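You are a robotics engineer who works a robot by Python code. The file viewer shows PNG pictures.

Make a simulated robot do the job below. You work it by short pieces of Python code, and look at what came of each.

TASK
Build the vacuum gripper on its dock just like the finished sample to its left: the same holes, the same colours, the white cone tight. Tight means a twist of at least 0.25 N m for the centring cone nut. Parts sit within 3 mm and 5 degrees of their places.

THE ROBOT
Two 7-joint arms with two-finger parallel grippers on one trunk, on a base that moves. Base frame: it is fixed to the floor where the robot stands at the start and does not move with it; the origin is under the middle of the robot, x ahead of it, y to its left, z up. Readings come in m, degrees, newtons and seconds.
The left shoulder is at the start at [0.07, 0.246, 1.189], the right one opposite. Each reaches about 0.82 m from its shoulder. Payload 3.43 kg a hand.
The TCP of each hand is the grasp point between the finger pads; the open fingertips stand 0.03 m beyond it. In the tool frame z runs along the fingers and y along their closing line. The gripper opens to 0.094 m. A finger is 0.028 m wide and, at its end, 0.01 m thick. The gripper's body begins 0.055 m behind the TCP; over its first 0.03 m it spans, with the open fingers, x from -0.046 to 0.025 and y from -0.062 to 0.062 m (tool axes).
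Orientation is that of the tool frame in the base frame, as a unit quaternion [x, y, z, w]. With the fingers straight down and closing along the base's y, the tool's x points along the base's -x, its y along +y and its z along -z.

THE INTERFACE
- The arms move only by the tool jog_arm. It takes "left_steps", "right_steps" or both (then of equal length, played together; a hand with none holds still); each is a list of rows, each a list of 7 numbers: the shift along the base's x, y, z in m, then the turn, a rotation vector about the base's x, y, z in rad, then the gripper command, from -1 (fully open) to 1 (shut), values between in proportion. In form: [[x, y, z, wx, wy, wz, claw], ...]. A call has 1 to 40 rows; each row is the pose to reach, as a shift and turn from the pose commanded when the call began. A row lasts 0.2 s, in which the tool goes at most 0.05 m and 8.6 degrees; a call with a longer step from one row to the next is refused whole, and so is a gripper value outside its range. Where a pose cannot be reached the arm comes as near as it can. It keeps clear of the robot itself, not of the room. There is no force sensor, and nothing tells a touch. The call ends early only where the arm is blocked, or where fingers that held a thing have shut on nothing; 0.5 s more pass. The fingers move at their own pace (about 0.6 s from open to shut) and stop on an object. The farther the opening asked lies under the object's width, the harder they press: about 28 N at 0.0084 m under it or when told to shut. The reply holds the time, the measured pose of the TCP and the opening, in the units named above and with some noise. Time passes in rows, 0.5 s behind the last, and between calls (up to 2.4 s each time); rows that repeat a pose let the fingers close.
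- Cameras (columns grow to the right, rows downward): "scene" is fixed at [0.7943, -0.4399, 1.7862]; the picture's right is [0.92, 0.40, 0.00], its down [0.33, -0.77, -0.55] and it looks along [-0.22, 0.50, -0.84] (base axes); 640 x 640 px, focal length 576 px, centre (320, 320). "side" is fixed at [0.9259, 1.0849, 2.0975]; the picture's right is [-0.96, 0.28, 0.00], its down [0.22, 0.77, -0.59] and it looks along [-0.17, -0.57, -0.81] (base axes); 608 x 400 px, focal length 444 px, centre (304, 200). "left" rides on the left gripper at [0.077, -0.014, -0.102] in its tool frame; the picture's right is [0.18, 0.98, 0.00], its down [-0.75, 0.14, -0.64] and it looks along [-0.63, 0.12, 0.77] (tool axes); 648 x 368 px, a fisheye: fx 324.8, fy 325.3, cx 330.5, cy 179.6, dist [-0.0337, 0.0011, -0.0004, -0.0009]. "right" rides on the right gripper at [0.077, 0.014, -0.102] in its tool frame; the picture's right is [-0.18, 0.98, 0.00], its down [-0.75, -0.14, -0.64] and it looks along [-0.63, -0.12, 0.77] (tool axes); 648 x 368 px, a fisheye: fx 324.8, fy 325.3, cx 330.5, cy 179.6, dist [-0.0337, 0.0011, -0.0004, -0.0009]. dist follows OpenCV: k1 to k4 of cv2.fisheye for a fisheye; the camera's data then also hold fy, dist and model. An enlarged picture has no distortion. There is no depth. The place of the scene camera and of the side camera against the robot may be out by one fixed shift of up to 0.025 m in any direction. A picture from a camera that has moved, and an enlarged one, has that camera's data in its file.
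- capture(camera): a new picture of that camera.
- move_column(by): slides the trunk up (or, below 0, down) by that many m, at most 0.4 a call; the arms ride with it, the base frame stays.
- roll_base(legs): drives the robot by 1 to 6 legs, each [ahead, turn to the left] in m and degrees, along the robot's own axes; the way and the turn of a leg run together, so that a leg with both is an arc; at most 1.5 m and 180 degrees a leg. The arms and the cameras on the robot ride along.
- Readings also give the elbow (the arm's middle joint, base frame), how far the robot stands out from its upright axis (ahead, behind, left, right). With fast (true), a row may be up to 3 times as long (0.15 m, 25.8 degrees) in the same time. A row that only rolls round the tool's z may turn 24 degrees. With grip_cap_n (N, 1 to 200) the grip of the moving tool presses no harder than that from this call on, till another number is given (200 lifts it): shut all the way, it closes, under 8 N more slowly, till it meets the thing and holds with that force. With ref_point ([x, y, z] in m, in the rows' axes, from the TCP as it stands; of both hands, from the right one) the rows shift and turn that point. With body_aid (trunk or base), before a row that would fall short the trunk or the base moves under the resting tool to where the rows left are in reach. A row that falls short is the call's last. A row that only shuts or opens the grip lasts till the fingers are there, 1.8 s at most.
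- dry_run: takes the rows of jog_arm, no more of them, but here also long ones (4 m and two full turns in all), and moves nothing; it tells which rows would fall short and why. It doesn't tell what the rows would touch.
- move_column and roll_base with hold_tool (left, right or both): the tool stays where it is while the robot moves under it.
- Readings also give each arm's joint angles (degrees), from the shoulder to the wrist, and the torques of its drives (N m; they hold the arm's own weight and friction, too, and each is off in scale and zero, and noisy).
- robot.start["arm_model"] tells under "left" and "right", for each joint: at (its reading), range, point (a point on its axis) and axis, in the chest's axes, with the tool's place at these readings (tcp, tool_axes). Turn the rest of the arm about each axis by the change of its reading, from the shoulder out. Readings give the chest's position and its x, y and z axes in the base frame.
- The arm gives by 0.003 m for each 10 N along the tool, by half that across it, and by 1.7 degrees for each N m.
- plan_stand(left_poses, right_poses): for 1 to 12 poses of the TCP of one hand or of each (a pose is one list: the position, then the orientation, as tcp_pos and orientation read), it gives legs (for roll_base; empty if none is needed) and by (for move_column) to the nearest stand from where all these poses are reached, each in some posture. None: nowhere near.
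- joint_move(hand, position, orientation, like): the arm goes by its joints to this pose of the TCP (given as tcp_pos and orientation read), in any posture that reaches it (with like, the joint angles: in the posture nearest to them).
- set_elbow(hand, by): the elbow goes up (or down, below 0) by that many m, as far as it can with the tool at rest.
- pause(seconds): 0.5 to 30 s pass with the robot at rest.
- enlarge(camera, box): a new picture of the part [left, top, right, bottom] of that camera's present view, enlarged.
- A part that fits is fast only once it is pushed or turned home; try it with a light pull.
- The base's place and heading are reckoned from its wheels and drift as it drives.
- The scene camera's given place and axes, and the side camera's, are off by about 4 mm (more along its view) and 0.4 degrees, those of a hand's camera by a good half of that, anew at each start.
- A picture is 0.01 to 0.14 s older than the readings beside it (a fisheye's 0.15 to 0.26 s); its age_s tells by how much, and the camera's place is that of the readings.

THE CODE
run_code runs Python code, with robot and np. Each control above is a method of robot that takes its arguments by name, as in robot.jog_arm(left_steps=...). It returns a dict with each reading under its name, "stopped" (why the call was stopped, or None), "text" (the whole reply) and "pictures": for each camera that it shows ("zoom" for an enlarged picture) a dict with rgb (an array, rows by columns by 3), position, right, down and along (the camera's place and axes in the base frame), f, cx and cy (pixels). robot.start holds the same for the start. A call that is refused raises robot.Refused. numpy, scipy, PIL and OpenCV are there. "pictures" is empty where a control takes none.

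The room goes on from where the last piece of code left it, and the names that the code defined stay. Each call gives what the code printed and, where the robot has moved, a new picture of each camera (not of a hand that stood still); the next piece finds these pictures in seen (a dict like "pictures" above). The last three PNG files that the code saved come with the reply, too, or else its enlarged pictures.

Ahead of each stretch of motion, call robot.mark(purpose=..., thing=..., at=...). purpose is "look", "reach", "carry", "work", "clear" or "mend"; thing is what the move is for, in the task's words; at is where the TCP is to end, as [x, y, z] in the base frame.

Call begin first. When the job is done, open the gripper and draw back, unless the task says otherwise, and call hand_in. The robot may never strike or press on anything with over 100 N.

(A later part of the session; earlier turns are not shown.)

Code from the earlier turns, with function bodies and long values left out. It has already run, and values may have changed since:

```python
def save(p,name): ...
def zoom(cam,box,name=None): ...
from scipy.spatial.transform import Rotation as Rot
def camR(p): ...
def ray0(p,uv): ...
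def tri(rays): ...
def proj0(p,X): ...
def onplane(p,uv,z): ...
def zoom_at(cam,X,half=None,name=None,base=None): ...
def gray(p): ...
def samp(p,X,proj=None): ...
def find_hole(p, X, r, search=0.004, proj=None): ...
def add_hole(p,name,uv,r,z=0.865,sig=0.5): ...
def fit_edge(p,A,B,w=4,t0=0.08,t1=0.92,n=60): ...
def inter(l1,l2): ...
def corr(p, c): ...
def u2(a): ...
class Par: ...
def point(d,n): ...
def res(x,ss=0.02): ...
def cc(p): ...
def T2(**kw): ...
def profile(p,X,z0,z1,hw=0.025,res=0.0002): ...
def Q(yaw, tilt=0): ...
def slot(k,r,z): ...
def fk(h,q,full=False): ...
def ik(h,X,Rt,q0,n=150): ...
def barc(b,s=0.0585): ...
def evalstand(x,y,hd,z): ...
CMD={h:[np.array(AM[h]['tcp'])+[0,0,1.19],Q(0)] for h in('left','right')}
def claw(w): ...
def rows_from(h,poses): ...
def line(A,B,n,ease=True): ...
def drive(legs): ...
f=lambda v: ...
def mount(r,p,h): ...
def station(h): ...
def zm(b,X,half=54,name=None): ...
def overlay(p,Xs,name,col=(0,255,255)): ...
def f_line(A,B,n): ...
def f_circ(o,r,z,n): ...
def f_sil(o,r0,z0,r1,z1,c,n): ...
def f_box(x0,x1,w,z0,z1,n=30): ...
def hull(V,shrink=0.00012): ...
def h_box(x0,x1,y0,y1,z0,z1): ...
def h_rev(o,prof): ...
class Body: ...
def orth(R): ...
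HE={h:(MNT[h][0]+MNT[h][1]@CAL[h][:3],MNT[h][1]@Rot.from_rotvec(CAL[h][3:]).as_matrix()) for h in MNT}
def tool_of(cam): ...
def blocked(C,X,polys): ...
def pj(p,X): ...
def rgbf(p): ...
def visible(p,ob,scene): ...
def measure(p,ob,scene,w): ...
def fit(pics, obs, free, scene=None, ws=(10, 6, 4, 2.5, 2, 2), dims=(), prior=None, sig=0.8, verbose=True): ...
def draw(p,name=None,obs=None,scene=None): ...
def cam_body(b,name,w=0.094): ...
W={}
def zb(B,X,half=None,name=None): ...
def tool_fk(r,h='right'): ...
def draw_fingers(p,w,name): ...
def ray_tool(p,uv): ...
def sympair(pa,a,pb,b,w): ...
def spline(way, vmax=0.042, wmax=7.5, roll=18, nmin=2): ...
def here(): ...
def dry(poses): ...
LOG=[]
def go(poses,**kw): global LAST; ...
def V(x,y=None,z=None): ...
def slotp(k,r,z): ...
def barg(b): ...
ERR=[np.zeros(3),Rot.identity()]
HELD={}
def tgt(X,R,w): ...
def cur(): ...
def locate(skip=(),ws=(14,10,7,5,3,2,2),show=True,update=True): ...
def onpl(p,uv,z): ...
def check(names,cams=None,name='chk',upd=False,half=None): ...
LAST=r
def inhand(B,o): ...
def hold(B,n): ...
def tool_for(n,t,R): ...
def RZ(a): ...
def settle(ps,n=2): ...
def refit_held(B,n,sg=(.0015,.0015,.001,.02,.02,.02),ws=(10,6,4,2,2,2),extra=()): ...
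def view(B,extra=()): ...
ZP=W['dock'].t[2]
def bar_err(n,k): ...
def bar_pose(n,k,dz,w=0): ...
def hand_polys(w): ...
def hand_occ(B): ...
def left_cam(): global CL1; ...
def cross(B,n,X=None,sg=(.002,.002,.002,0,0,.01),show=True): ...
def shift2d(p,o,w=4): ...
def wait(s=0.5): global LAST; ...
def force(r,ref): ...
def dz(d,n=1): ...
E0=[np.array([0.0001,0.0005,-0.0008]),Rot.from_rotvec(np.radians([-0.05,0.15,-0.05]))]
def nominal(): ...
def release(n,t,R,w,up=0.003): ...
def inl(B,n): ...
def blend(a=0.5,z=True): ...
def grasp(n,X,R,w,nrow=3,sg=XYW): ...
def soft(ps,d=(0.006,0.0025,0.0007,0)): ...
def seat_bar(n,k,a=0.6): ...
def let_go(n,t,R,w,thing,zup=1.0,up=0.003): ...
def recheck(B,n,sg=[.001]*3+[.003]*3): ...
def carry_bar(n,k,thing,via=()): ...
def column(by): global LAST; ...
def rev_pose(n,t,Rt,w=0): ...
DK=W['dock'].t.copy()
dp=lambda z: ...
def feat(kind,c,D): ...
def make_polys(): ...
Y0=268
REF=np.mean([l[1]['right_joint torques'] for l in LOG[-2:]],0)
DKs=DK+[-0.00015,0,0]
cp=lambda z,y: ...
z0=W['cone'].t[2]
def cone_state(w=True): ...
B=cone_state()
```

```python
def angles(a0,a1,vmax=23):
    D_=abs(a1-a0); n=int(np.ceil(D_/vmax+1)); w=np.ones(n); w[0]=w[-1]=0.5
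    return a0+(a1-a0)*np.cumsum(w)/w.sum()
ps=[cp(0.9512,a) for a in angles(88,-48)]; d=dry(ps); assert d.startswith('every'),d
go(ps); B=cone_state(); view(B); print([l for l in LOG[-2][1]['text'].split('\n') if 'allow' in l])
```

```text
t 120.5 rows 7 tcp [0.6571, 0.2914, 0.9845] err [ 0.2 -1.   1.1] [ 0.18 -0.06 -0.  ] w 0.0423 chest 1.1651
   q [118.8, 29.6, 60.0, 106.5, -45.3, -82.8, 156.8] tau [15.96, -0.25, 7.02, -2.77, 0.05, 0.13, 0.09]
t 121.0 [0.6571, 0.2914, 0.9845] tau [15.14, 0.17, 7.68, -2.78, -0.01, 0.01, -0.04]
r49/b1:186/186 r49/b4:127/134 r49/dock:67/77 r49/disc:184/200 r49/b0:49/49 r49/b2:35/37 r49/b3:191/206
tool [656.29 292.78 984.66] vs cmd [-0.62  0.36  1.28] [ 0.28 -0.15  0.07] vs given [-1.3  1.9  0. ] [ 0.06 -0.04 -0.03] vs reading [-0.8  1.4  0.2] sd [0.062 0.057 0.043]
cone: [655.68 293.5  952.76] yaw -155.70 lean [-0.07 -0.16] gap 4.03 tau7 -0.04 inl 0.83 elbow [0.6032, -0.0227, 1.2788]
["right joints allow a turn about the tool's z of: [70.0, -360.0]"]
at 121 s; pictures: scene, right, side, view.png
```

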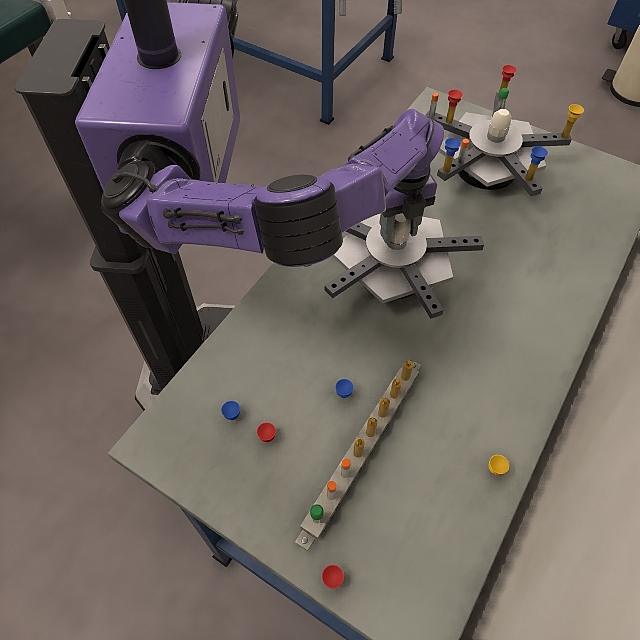

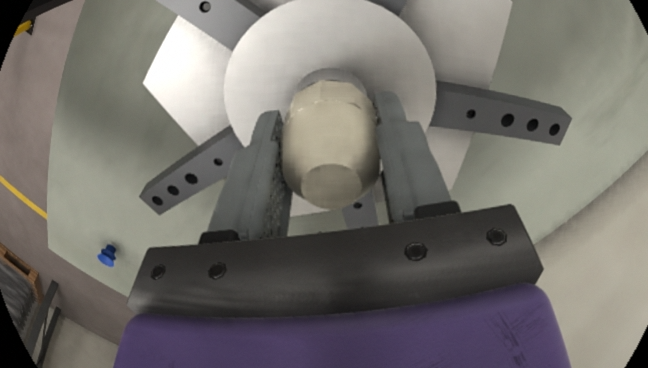

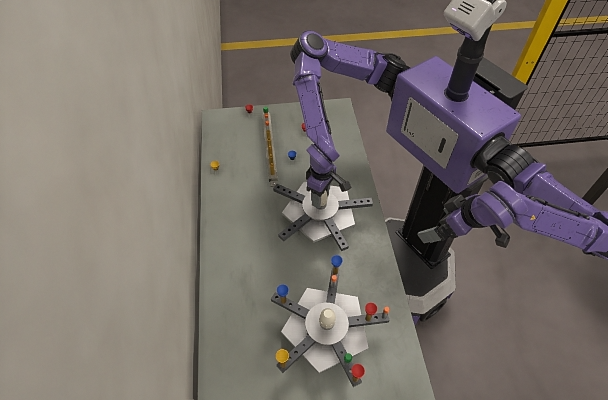

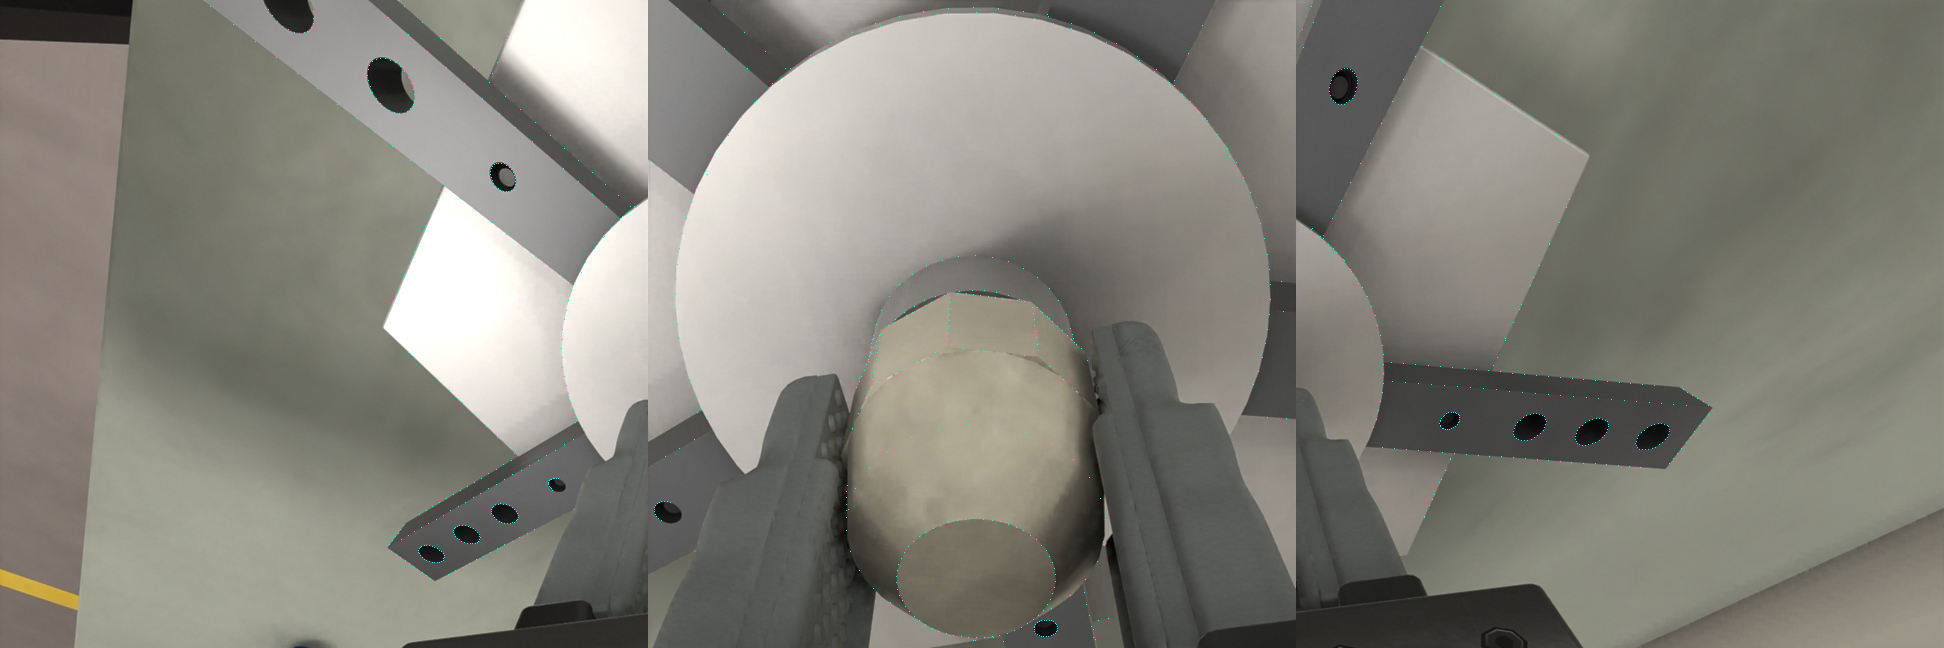

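```python
DKs=np.array([0.65567,0.2935,ZP]); ERR[:]=[np.array([-0.0004,0.0005,0.0]),Rot.from_rotvec(np.radians([0.12,-0.03,0]))]; ECN=list(ERR)
YAW=[-48.]
def regrip(y1):
    o=W['cone']; HELD.pop('cone'); o.t=V(DKs,o.t[2]); o.R=RZ(o.yaw()); h=here()
    ps=[(h[0],h[1],claw(.056))]+[tgt(V(DKs,o.t[2]+0.0318),Q(a),.056) for a in angles(YAW[0],y1)]; ps+=[(ps[-1][0],ps[-1][1],1.)]*2
    d=dry(ps); assert d.startswith('every'),d
    robot.mark(purpose='reach',thing='white centring cone nut: new grip for the next turn',at=list(V(DKs,o.t[2]+0.0318)))
    go(ps); YAW[0]=y1
    B=locate(skip=['cone'],show=False,update=False); y0=o.yaw(); fit(B.pics,[o],{o:[.0001,.0001,.001,0,0,.05]},ws=(10,6,4,2,2)); hold(B,'cone'); print(o,'turned',round(o.yaw()-y0,2),inhand(B,o),'elbow',LAST['right_elbow']); return B
def stroke(y1,vmax=23,press=0.0007):
    z0=W['cone'].t[2]; y0=YAW[0]
    ps=[cp(max(z0-(y0-a)/360*0.00125,ZP+0.038)-press,a) for a in angles(y0,y1,vmax)]; d=dry(ps); assert d.startswith('every'),d
    robot.mark(purpose='work',thing='white centring cone nut: screw it down',at=list(ps[-1][0])); go(ps); YAW[0]=y1
    return cone_state()
B=regrip(312); assert 0.041<LAST['right_width']<0.0435
B=stroke(-84); view(B)
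```

```text
Traceback (most recent call last):
  File "code56", line 16, in <module>
    B=regrip(312); assert 0.041<LAST['right_width']<0.0435
  File "code56", line 7, in regrip
    d=dry(ps); assert d.startswith('every'),d
                      ~~~~~~~~~~~~^^^^^^^^^
AssertionError: right hand would fall short: row 10, 11, 12, 13, 14 (row 10: the arm would meet the robot's body; short by 0.001 m and 91.0 degrees; another posture of the arm reaches the last pose; with body_aid the robot looks for a place from which the rows are in reach)
at 121 s; pictures: scene, side
```

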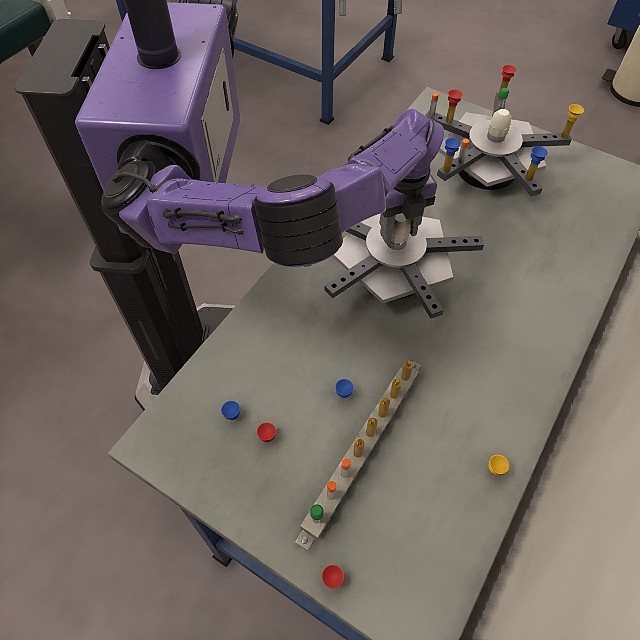

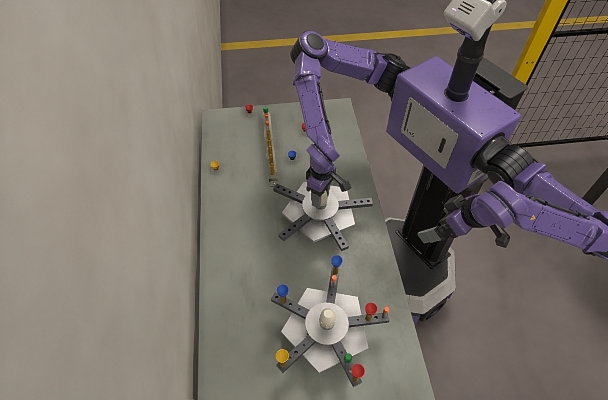

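```python
def rows_from(h,poses):
    X0,R0=CMD[h]; out=[]; prev=np.zeros(3)
    for X,R,c in poses:
        v=(R*R0.inv()).as_rotvec(); n=np.linalg.norm(v); u=v/n if n>1e-7 else (prev/np.linalg.norm(prev) if np.linalg.norm(prev)>1e-7 else np.zeros(3))
        v=min((v+u*2*np.pi*k for k in(0,-1,1)),key=lambda x:np.linalg.norm(x-prev)); prev=v
        out.append([*map(float,X-X0),*map(float,v),float(c)])
    return out
ERR[1]=Rot.identity()
def cp(z,a):
    t=HE['right'][0]+HE['right'][1]@HELD['cone'][0]; return tgt(V(DKs,z)-Q(a).apply(t),Q(a),0)
def regrip(y1):
    o=W['cone']; HELD.pop('cone',None); o.t=V(DKs,o.t[2]); o.R=RZ(o.yaw()); X=V(DKs,o.t[2]+0.0318)
    robot.mark(purpose='reach',thing='white centring cone nut: new grip for the next turn',at=list(X))
    ps=[(here()[0],Q(YAW[0]),claw(.056))]
    if (CMD['right'][1]*Q(YAW[0]).inv()).magnitude()>1e-6: go(ps); ps=[]
    ps+=[tgt(X,Q(a),.056) for a in angles(YAW[0],y1)]; ps+=[ps[-1]]+[(ps[-1][0],ps[-1][1],1.)]*2
    d=dry(ps); assert d.startswith('every'),d
    go(ps); YAW[0]=y1
    B=locate(skip=['cone'],show=False,update=False); y0=o.yaw(); fit(B.pics,[o],{o:[.0001,.0001,.001,0,0,.05]},ws=(10,6,4,2,2)); hold(B,'cone'); print(o,'turned',round(o.yaw()-y0,2),inhand(B,o),'elbow',LAST['right_elbow']); return B
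B=regrip(312); assert 0.041<LAST['right_width']<0.0435
B=stroke(-84); view(B)
```

```text
t 121.7 rows 1 tcp [0.6577, 0.2906, 0.984] err [ 0.8 -1.8  0.6] [0.15 0.06 0.1 ] w 0.0563 chest 1.1651
   q [118.1, 29.9, 60.6, 106.6, -45.8, -83.3, 157.2] tau [15.41, 0.78, 7.83, -2.63, -0.03, -0.01, -0.02]
t 126.6 rows 20 tcp [0.6572, 0.2911, 0.986] err [ 1.1 -1.9  1.4] [0.05 0.1  0.1 ] w 0.0425 chest 1.1648
   q [62.7, 28.7, 121.7, 106.6, -49.7, -147.3, -166.6] tau [14.87, -0.55, 7.25, 3.27, 0.37, 0.21, -0.08]
r50/b1:181/181 r50/b4:127/135 r50/dock:62/77 r50/disc:186/202 r50/b0:48/48 r50/b2:35/37 r50/b3:192/206
tool [656.13 292.98 985.3 ] vs cmd [ 0.06 -0.02  0.75] [ 0.27 -0.    0.08] vs given [-2.2  2.5 -0.3] [ 0.1  -0.07  0.02] vs reading [-1.1  1.9 -0.7] sd [0.063 0.058 0.044]
r50/cone:126/173
cone: [655.61 293.52 952.9 ] yaw -155.59 lean [ 0. -0.] turned 0.11 (array([ 0.6381, -0.1245, 32.4097]), array([  0.1786,   0.1962, 107.665 ])) elbow [0.6056, -0.0192, 1.0572]
t 131.0 rows 19 tcp [0.6573, 0.2919, 0.9841] err [ 1.  -0.5  0.9] [ 0.17 -0.15 -0.16] w 0.0426 chest 1.1652
   q [137.9, 13.6, 37.7, 106.7, -27.5, -60.8, 172.8] tau [15.27, 1.35, 4.35, -4.49, -0.14, -0.15, 0.0]
t 131.5 [0.6573, 0.2919, 0.9841] tau [14.34, 1.15, 5.21, -4.87, -0.11, -0.02, -0.1]
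r51/b0:9/9 r51/b4:207/209 r51/dock:66/78 r51/disc:164/186 r51/b1:3/3 r51/b3:176/205 r51/b2:4/4
tool [655.78 292.81 983.86] vs cmd [-0.48  0.43  0.63] [ 0.39 -0.16 -0.04] vs given [-0.1  2.3  0.6] [ 0.13 -0.07 -0.05] vs reading [-1.5  0.9 -0.2] sd [0.058 0.116 0.035]
cone: [655.68 293.65 951.45] yaw 168.30 lean [-0.   -0.17] gap 2.72 tau7 -0.1 inl 0.8 elbow [0.5539, 0.0334, 1.3622]
at 131 s; pictures: scene, right, side, view.png
```

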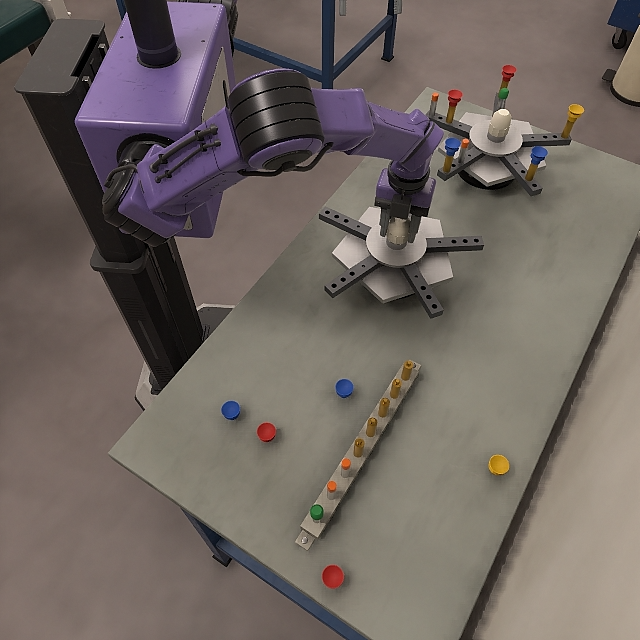

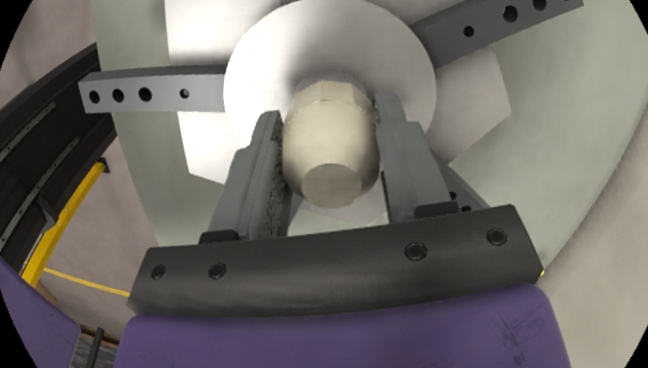

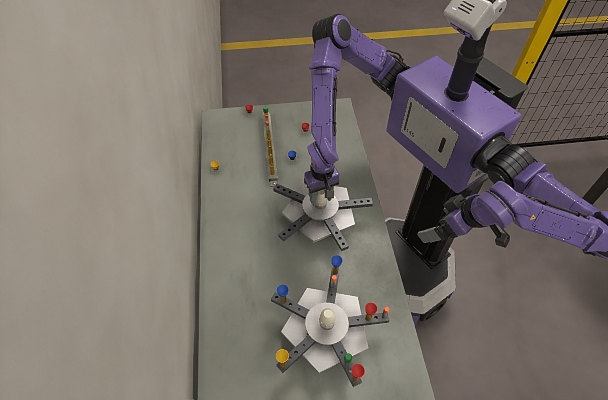

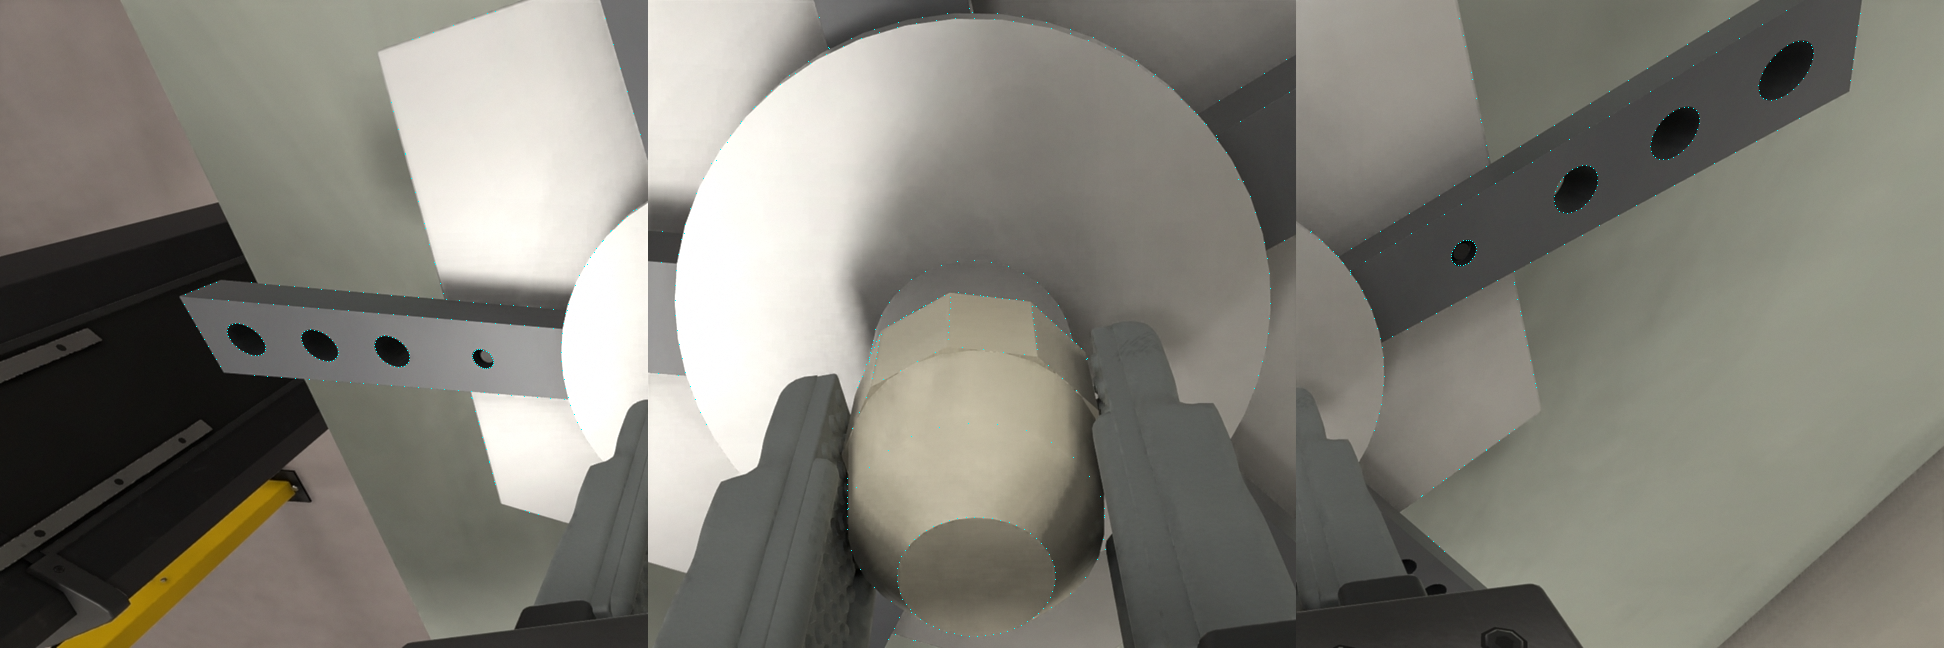

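```python
B=regrip(312); assert 0.041<LAST['right_width']<0.0435
B=stroke(-80); cross(B,'cone',sg=(.002,.002,.002,.003,.003,.01));
```

```text
t 137.2 rows 23 tcp [0.6576, 0.2926, 0.9841] err [ 1.5 -0.4  0.8] [ 0.27 -0.24 -0.01] w 0.0408 chest 1.165
   q [68.4, 31.4, 115.2, 106.8, -52.8, -137.2, -172.6] tau [14.93, -0.31, 7.72, 2.37, 0.39, 0.18, -0.02]
r52/b1:186/186 r52/b4:130/138 r52/dock:68/76 r52/disc:172/194 r52/b0:50/50 r52/b2:33/35 r52/b3:198/206
tool [655.31 293.79 984.  ] vs cmd [-0.76  0.79  0.75] [ 0.36 -0.2   0.04] vs given [-1.2  1.8  0.9] [ 0.15 -0.03  0.02] vs reading [-2.3  1.2 -0.1] sd [0.062 0.057 0.044]
r52/cone:119/157
cone: [655.62 293.5  951.53] yaw 168.66 lean [ 0. -0.] turned 0.37 (array([-0.5022, -0.1849, 32.4686]), array([  0.3941,   0.135 , 143.3749])) elbow [0.614, -0.0266, 1.0808]
Traceback (most recent call last):
  File "code58", line 2, in <module>
    B=regrip(312); assert 0.041<LAST['right_width']<0.0435
                          ^^^^^^^^^^^^^^^^^^^^^^^^^^^^^^^^
AssertionError
at 137 s; pictures: scene, right, side, 556_zoom.png, 557_zoom.png, 558_zoom.png
```

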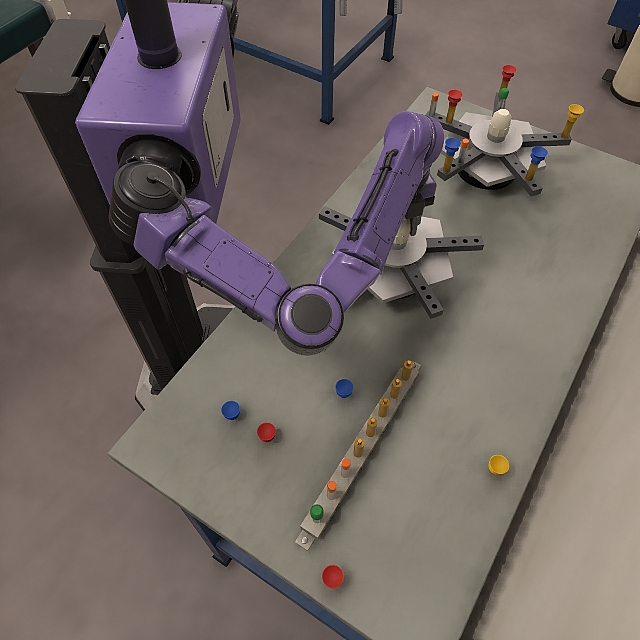

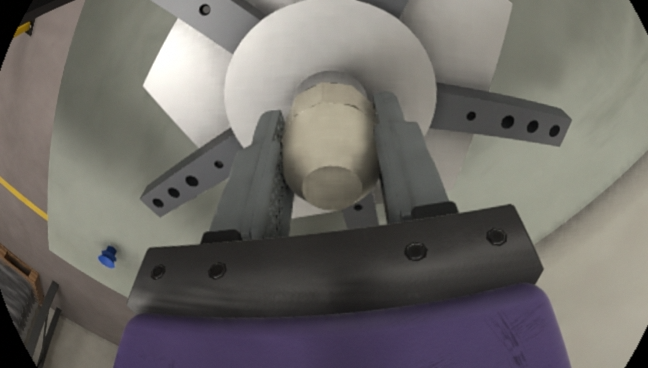

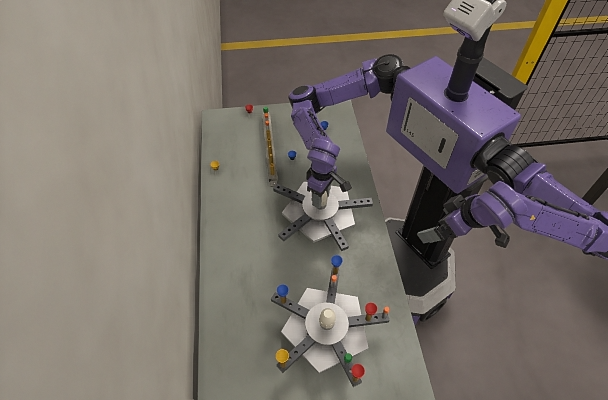

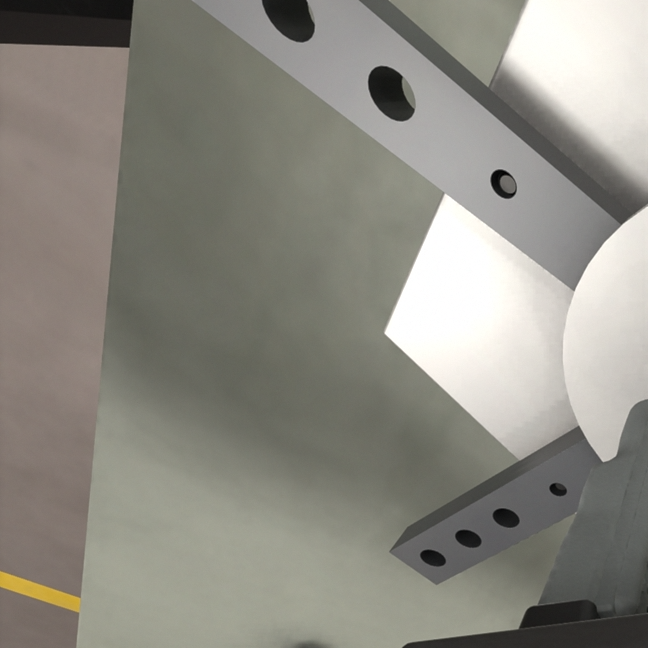

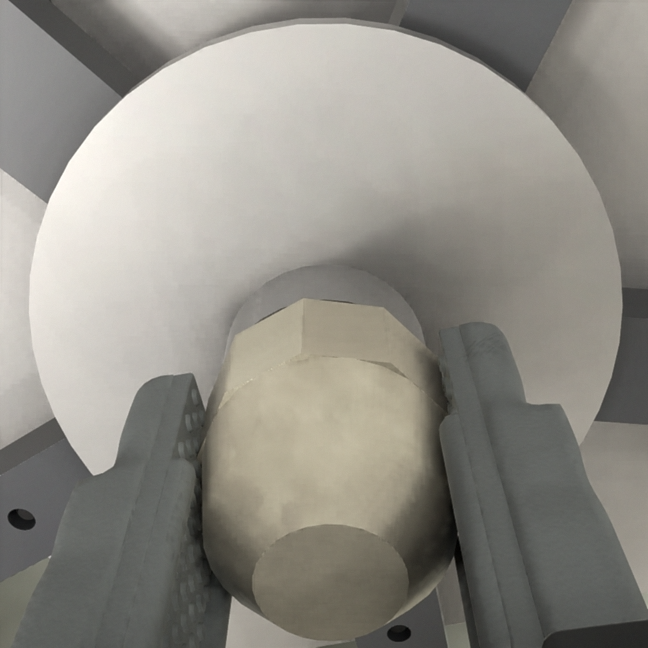

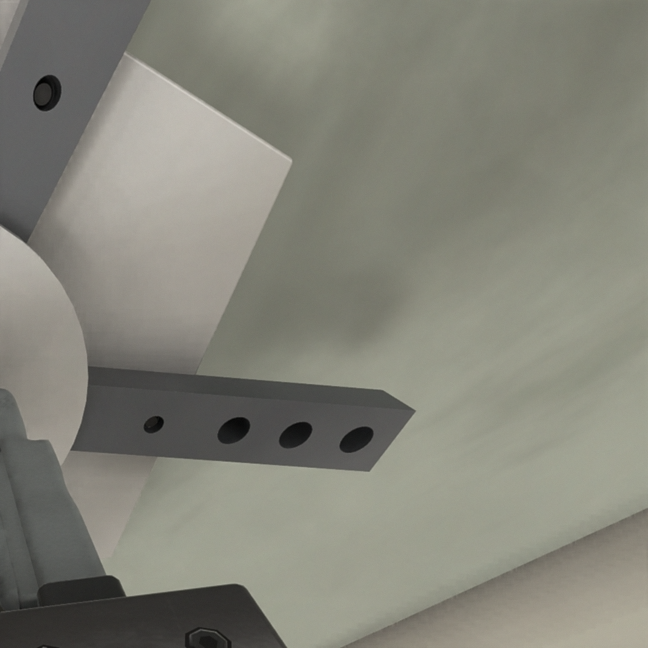

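```python
B=stroke(-80); cross(B,'cone',sg=(.002,.002,.002,.003,.003,.01));
```

```text
t 141.6 rows 19 tcp [0.6578, 0.292, 0.9823] err [ 1.6 -1.5  0.4] [ 0.32  0.03 -0.1 ] w 0.0408 chest 1.1641
   q [136.8, 14.9, 39.1, 106.6, -29.2, -62.1, 170.6] tau [14.53, 0.9, 5.05, -4.88, -0.05, -0.24, -0.01]
t 142.1 [0.6578, 0.292, 0.9823] tau [15.04, 1.44, 5.29, -4.34, -0.15, 0.35, 0.0]
r53/b4:206/208 r53/dock:68/74 r53/disc:157/179 r53/b0:3/3 r53/b3:188/214
tool [655.63 293.84 982.63] vs cmd [-0.53  0.31  0.69] [ 0.47 -0.13 -0.12] vs given [0.  2.4 0.9] [ 0.1  -0.1  -0.14] vs reading [-2.2  1.8  0.3] sd [0.06  0.129 0.039]
cone: [655.61 293.58 950.16] yaw 136.51 lean [ 0.23 -0.27] gap 1.44 tau7 0.0 inl 0.76 elbow [0.5571, 0.0268, 1.3558]
scene/cone:62/88 left/cone:111/148 side/cone:31/39
others minus hand camera [ 0.05  0.03 -0.18] [ 0.   -0.04  0.33] sd [0.05 0.06 0.03]
at 142 s; pictures: scene, right, side, cross.png
```

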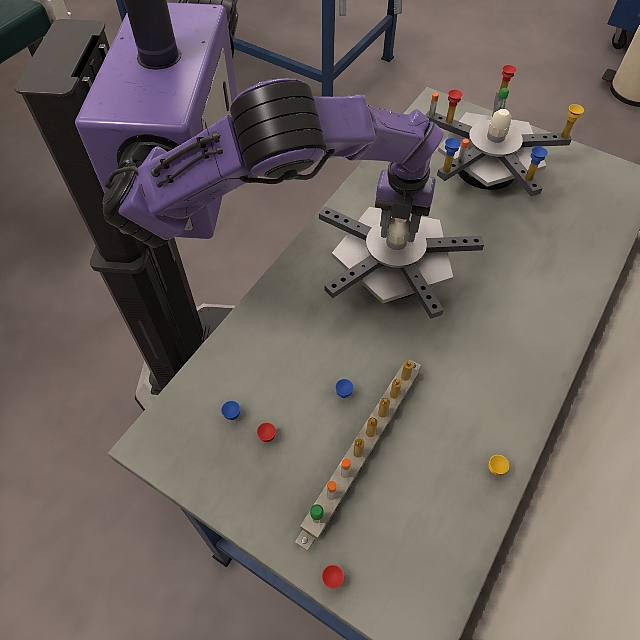

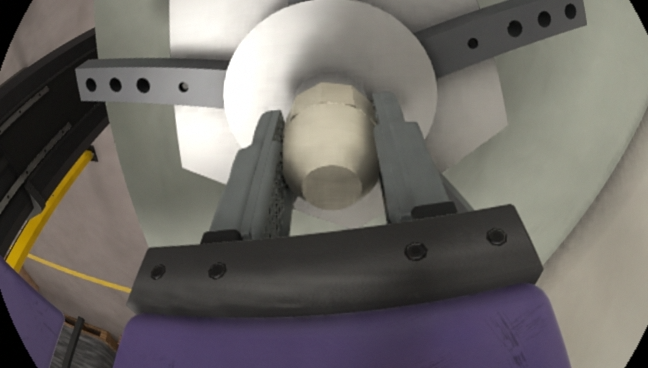

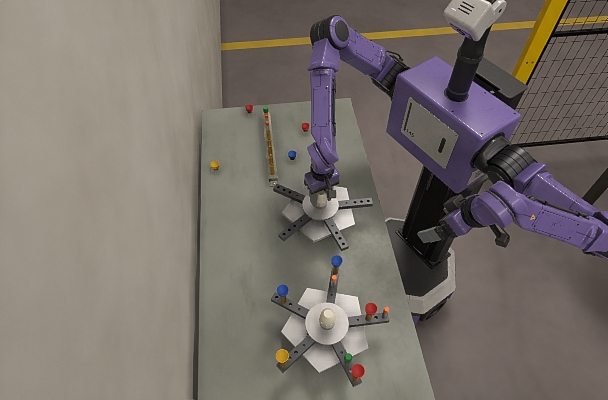

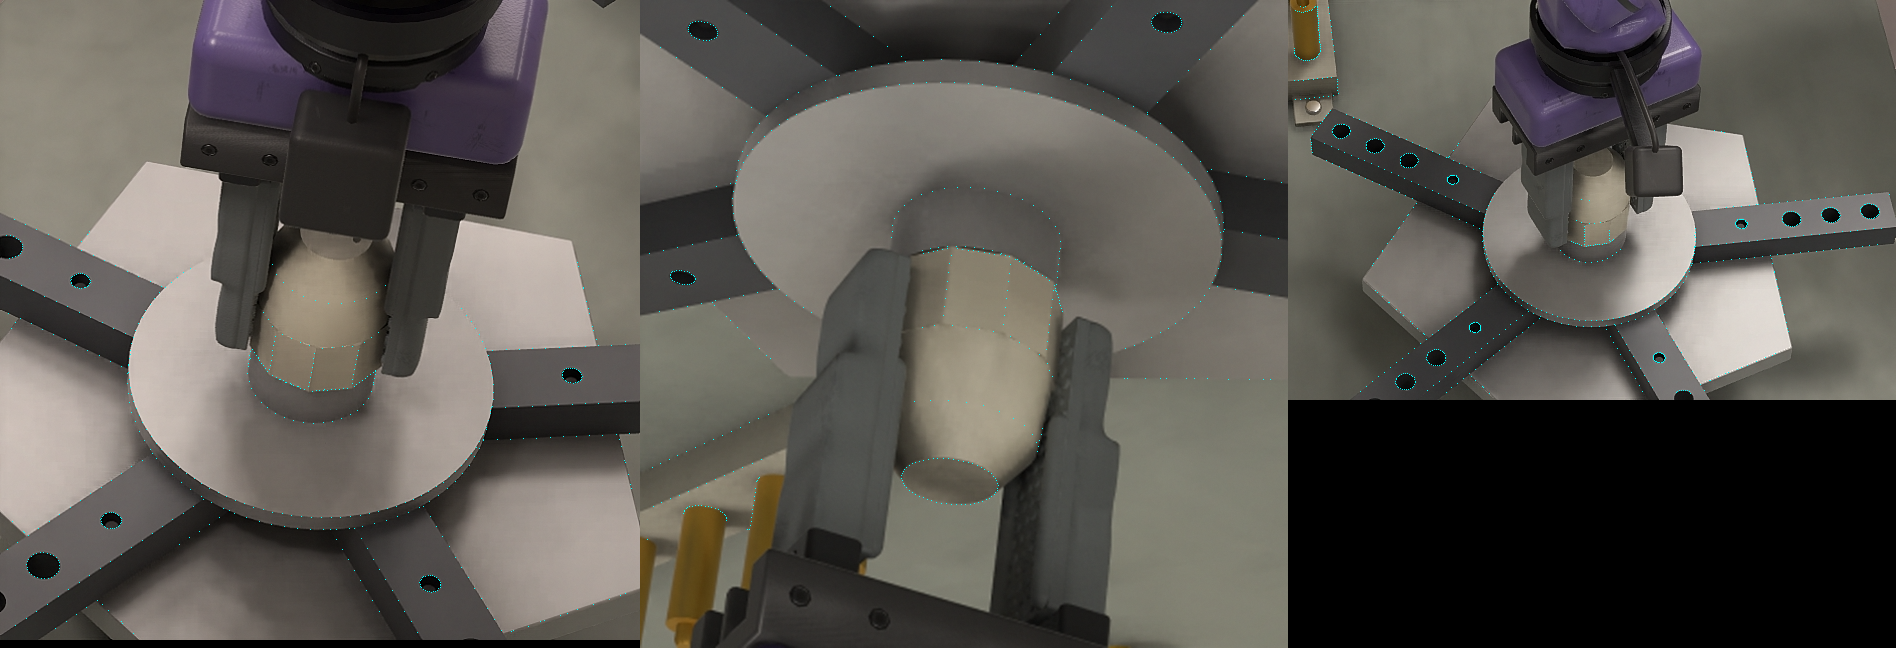

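```python
B=regrip(316); assert 0.039<LAST['right_width']<0.0435
B=stroke(46)
TQ=[]
def step_turn(da):
    y=YAW[0]; go([cp(ZP+0.0378,y-da/2),cp(ZP+0.0378,y-da)]); YAW[0]=y-da; TQ.append((YAW[0],LAST['right_joint torques'][6],LAST['right_width'])); return abs(TQ[-1][1])
while abs(LAST['right_joint torques'][6])<0.14 and YAW[0]>-62:
    step_turn(14)
print(TQ); B=cone_state(); view(B)
```

```text
t 147.8 rows 23 tcp [0.6564, 0.2921, 0.9836] err [ 0.3 -0.9  1.6] [-0.   -0.    0.21] w 0.0409 chest 1.1646
   q [63.7, 29.2, 120.0, 106.5, -51.3, -144.4, -172.6] tau [15.63, -0.22, 7.59, 2.94, -0.36, -0.01, 0.06]
r54/b1:203/204 r54/b4:113/116 r54/dock:61/73 r54/disc:169/191 r54/b0:56/58 r54/b2:13/14 r54/b3:193/204
tool [655.11 294.06 982.03] vs cmd [-0.96  1.06  0.07] [ 0.24 -0.03  0.2 ] vs given [-1.2  1.9  0.6] [ 0.08  0.   -0.02] vs reading [-1.3  2.  -1.6] sd [0.066 0.062 0.051]
r54/cone:109/149
cone: [655.59 293.55 950.26] yaw 136.74 lean [ 0. -0.] turned 0.23 (array([-0.7826, -0.1447, 31.7641]), array([  0.1991,   0.145 , 179.4634])) elbow [0.6054, -0.0204, 1.0588]
t 150.9 rows 13 tcp [0.6568, 0.2915, 0.9804] err [ 1.4 -1.   0. ] [ 0.06  0.15 -0.1 ] w 0.0409 chest 1.1663
   q [105.0, 34.1, 74.6, 106.6, -50.9, -95.9, 71.6] tau [15.74, -0.57, 8.21, -0.3, 0.3, 0.49, 0.09]
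t 151.4 [0.6568, 0.2915, 0.9804] tau [15.61, -1.16, 8.85, -1.06, 0.3, 0.22, -0.09]
r55/b1:48/51 r55/b2:201/202 r55/dock:54/72 r55/disc:161/182 r55/st4:39/46 r55/b0:145/145 r55/b3:10/13 r55/b4:112/127
tool [655.01 292.95 980.96] vs cmd [-0.41  0.42  0.57] [ 0.1   0.13 -0.09] vs given [-2.1 -0.8  0.4] [ 0.1  -0.03 -0.02] vs reading [-1.8  1.5  0.6] sd [0.071 0.048 0.046]
cone: [655.59 293.47 949.2 ] yaw -133.56 lean [-0.12 -0.06] gap 0.47 tau7 -0.09 inl 0.77 elbow [0.6189, -0.0368, 1.2252]
t 152.2 rows 2 tcp [0.6567, 0.2916, 0.9804] err [ 1.4 -1.1  0.1] [0.   0.   0.05] w 0.0409 chest 1.1644
   q [107.3, 33.5, 72.2, 106.5, -50.1, -93.7, 84.2] tau [15.77, -1.75, 8.42, -0.96, 0.3, 0.57, 0.02]
t 153.1 rows 2 tcp [0.6566, 0.2918, 0.9803] err [ 1.3 -1.1  0. ] [0.11 0.02 0.06] w 0.0409 chest 1.1659
   q [109.0, 33.0, 70.1, 106.6, -49.7, -91.8, 97.2] tau [16.0, -0.05, 8.22, -1.19, 0.1, 0.34, 0.05]
t 153.9 rows 2 tcp [0.6566, 0.292, 0.9803] err [ 1.3 -1.1  0. ] [0.23 0.01 0.13] w 0.0409 chest 1.166
   q [111.2, 32.4, 67.8, 106.8, -49.0, -89.6, 109.9] tau [15.53, -0.68, 7.91, -0.69, 0.52, 0.26, -0.01]
t 154.6 rows 2 tcp [0.6577, 0.2925, 0.9804] err [ 2.4 -0.8  0.1] [0.   0.   0.02] w 0.0409 chest 1.1655
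   q [113.3, 31.4, 65.5, 106.5, -48.1, -87.6, 122.6] tau [14.88, -1.44, 7.2, -1.32, 0.42, 0.56, 0.0]
t 155.4 rows 2 tcp [0.6577, 0.2927, 0.9804] err [ 2.3 -0.8  0.1] [ 0.11 -0.02 -0.01] w 0.0409 chest 1.1655
   q [115.2, 30.6, 63.5, 106.5, -47.4, -85.7, 135.5] tau [15.63, -1.04, 7.86, -1.78, 0.38, 0.34, 0.09]
t 156.2 rows 2 tcp [0.6578, 0.2928, 0.9803] err [ 2.3 -0.8  0. ] [ 0.07 -0.15  0.3 ] w 0.0409 chest 1.1655
   q [118.2, 29.1, 60.0, 106.5, -45.9, -82.5, 147.0] tau [15.63, -0.65, 8.04, -1.97, 0.47, 0.65, 0.18]
[(32, 0.02, 0.0409), (18, 0.05, 0.0409), (4, -0.01, 0.0409), (-10, 0.0, 0.0409), (-24, 0.09, 0.0409), (-38, 0.18, 0.0409)]
t 156.7 [0.6578, 0.2928, 0.9803] tau [15.53, -0.56, 8.04, -1.9, 0.09, 0.66, 0.14]
r56/b1:194/194 r56/b4:88/92 r56/dock:62/65 r56/disc:166/182 r56/b0:73/80 r56/b3:183/199
tool [655.05 294.03 980.79] vs cmd [-0.5   0.43  0.5 ] [ 0.23 -0.01  0.13] vs given [-1.3  1.8  0.6] [ 0.14 -0.08 -0.02] vs reading [-2.8  1.2  0.5] sd [0.066 0.064 0.053]
cone: [655.58 293.56 949.02] yaw 142.67 lean [-0.01  0.02] gap 0.3 tau7 0.14 inl 0.79 elbow [0.6033, -0.0196, 1.2782]
at 157 s; pictures: scene, right, side, view.png
```

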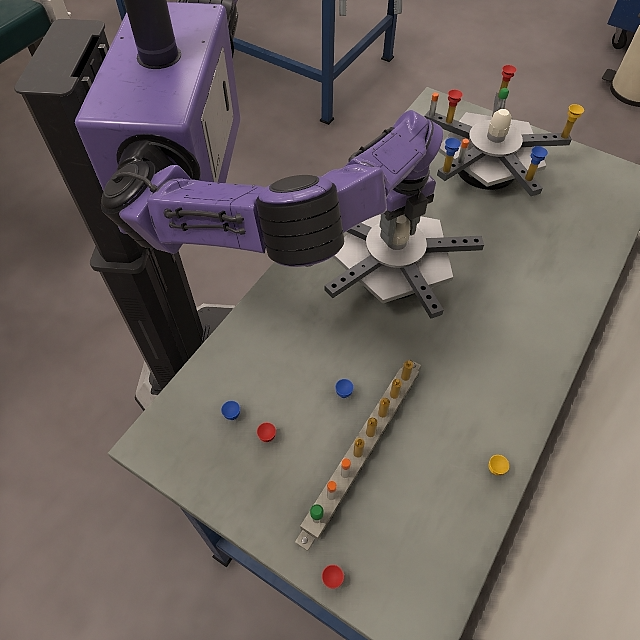

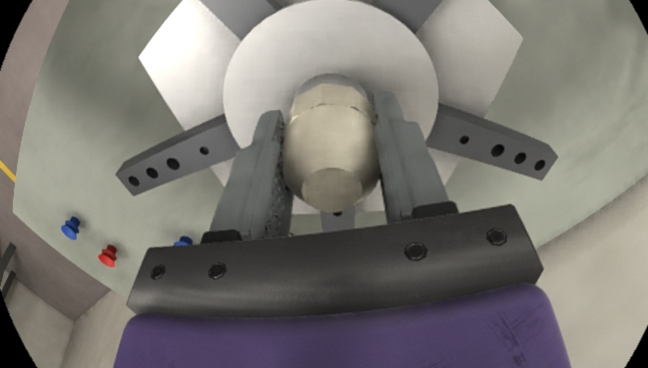

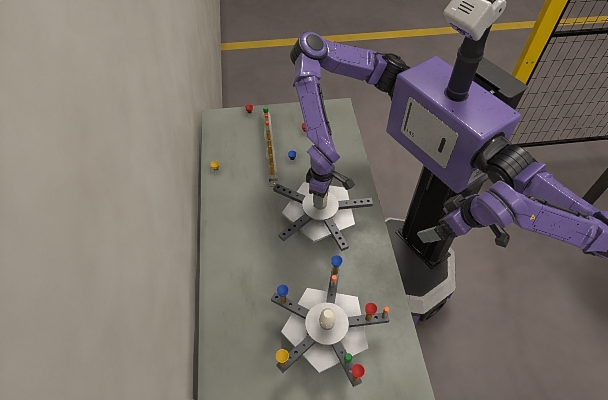

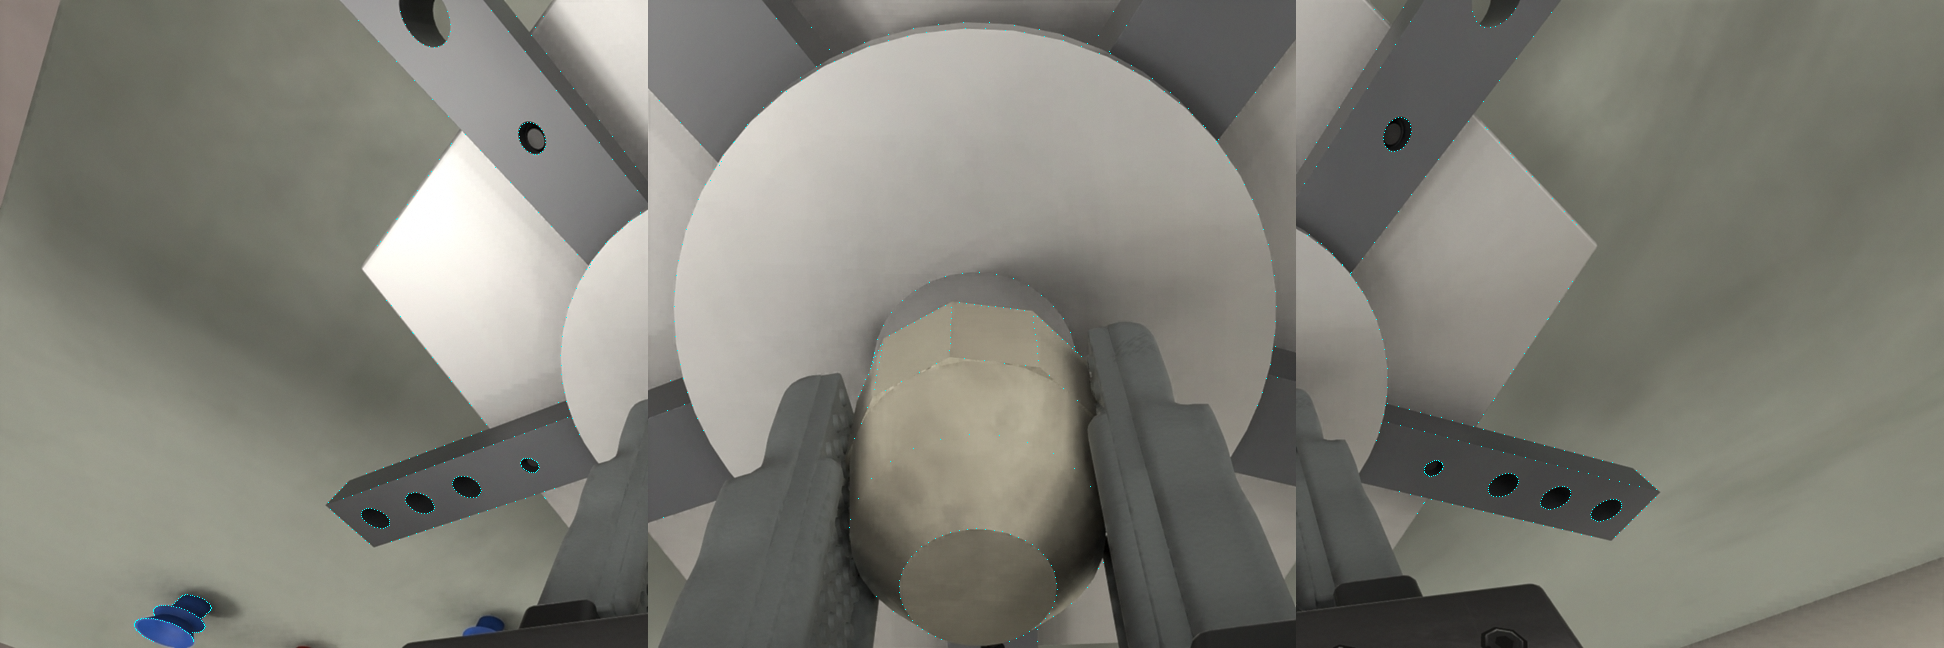

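```python
t7=[l[1]['right_joint torques'][6] for l in LOG if l[1]['time_s']<113]; print('zero',np.mean(t7),np.std(t7))
while LAST['right_joint torques'][6]<0.42 and YAW[0]>-95:
    step_turn(9)
print(TQ[5:]); B=cone_state(); o=W['cone']; y0=o.yaw(); fit(B.pics,[o],{o:[.0003,.0003,.001,0,0,.1]},ws=(14,10,6,4,2,2)); print('slip',o.yaw()-y0); view(B)
```

```text
zero -0.016842105263157894 0.03490125894963707
t 157.7 rows 2 tcp [0.6579, 0.2929, 0.9803] err [ 2.3 -0.8  0. ] [ 0.11 -0.05  0.48] w 0.0409 chest 1.1646
   q [119.6, 28.5, 58.6, 106.5, -45.2, -81.2, 155.0] tau [16.61, -0.46, 8.47, -2.93, 0.3, 0.51, 0.1]
t 158.5 rows 2 tcp [0.658, 0.293, 0.9803] err [ 2.2 -0.7  0. ] [ 0.15 -0.21  0.56] w 0.0409 chest 1.165
   q [123.0, 26.4, 54.6, 106.4, -43.1, -77.3, 161.0] tau [15.94, 0.23, 8.83, -3.38, 0.66, 0.68, 0.18]
t 159.3 rows 2 tcp [0.6567, 0.2926, 0.9821] err [ 0.8 -1.2  1.8] [0.   0.   1.09] w 0.0409 chest 1.1662
   q [129.1, 21.8, 47.7, 106.4, -38.2, -70.5, 163.8] tau [14.89, 0.27, 7.0, -3.59, 0.55, 0.66, 0.47]
[(-38, 0.18, 0.0409), (-47, 0.1, 0.0409), (-56, 0.18, 0.0409), (-65, 0.47, 0.0409)]
t 159.8 [0.6567, 0.2926, 0.982] tau [14.72, 1.2, 7.5, -4.05, 0.93, 0.3, 0.24]
r57/b1:6/8 r57/b4:209/210 r57/dock:60/76 r57/disc:158/181 r57/b0:1/3 r57/b2:4/4 r57/b3:199/210
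tool [655.21 294.43 980.66] vs cmd [-0.66  0.66  0.37] [-0.02 -0.2   0.83] vs given [-1.5  3.3 -0. ] [-0.08 -0.17  0.13] vs reading [-1.5  1.8 -1.3] sd [0.058 0.119 0.039]
cone: [655.53 293.65 948.89] yaw 116.37 lean [-0.08  0.24] gap 0.17 tau7 0.24 inl 0.82 elbow [0.5794, 0.0033, 1.3226]
r57/cone:111/150
slip -0.13611113497829308
at 160 s; pictures: scene, right, side, view.png
```

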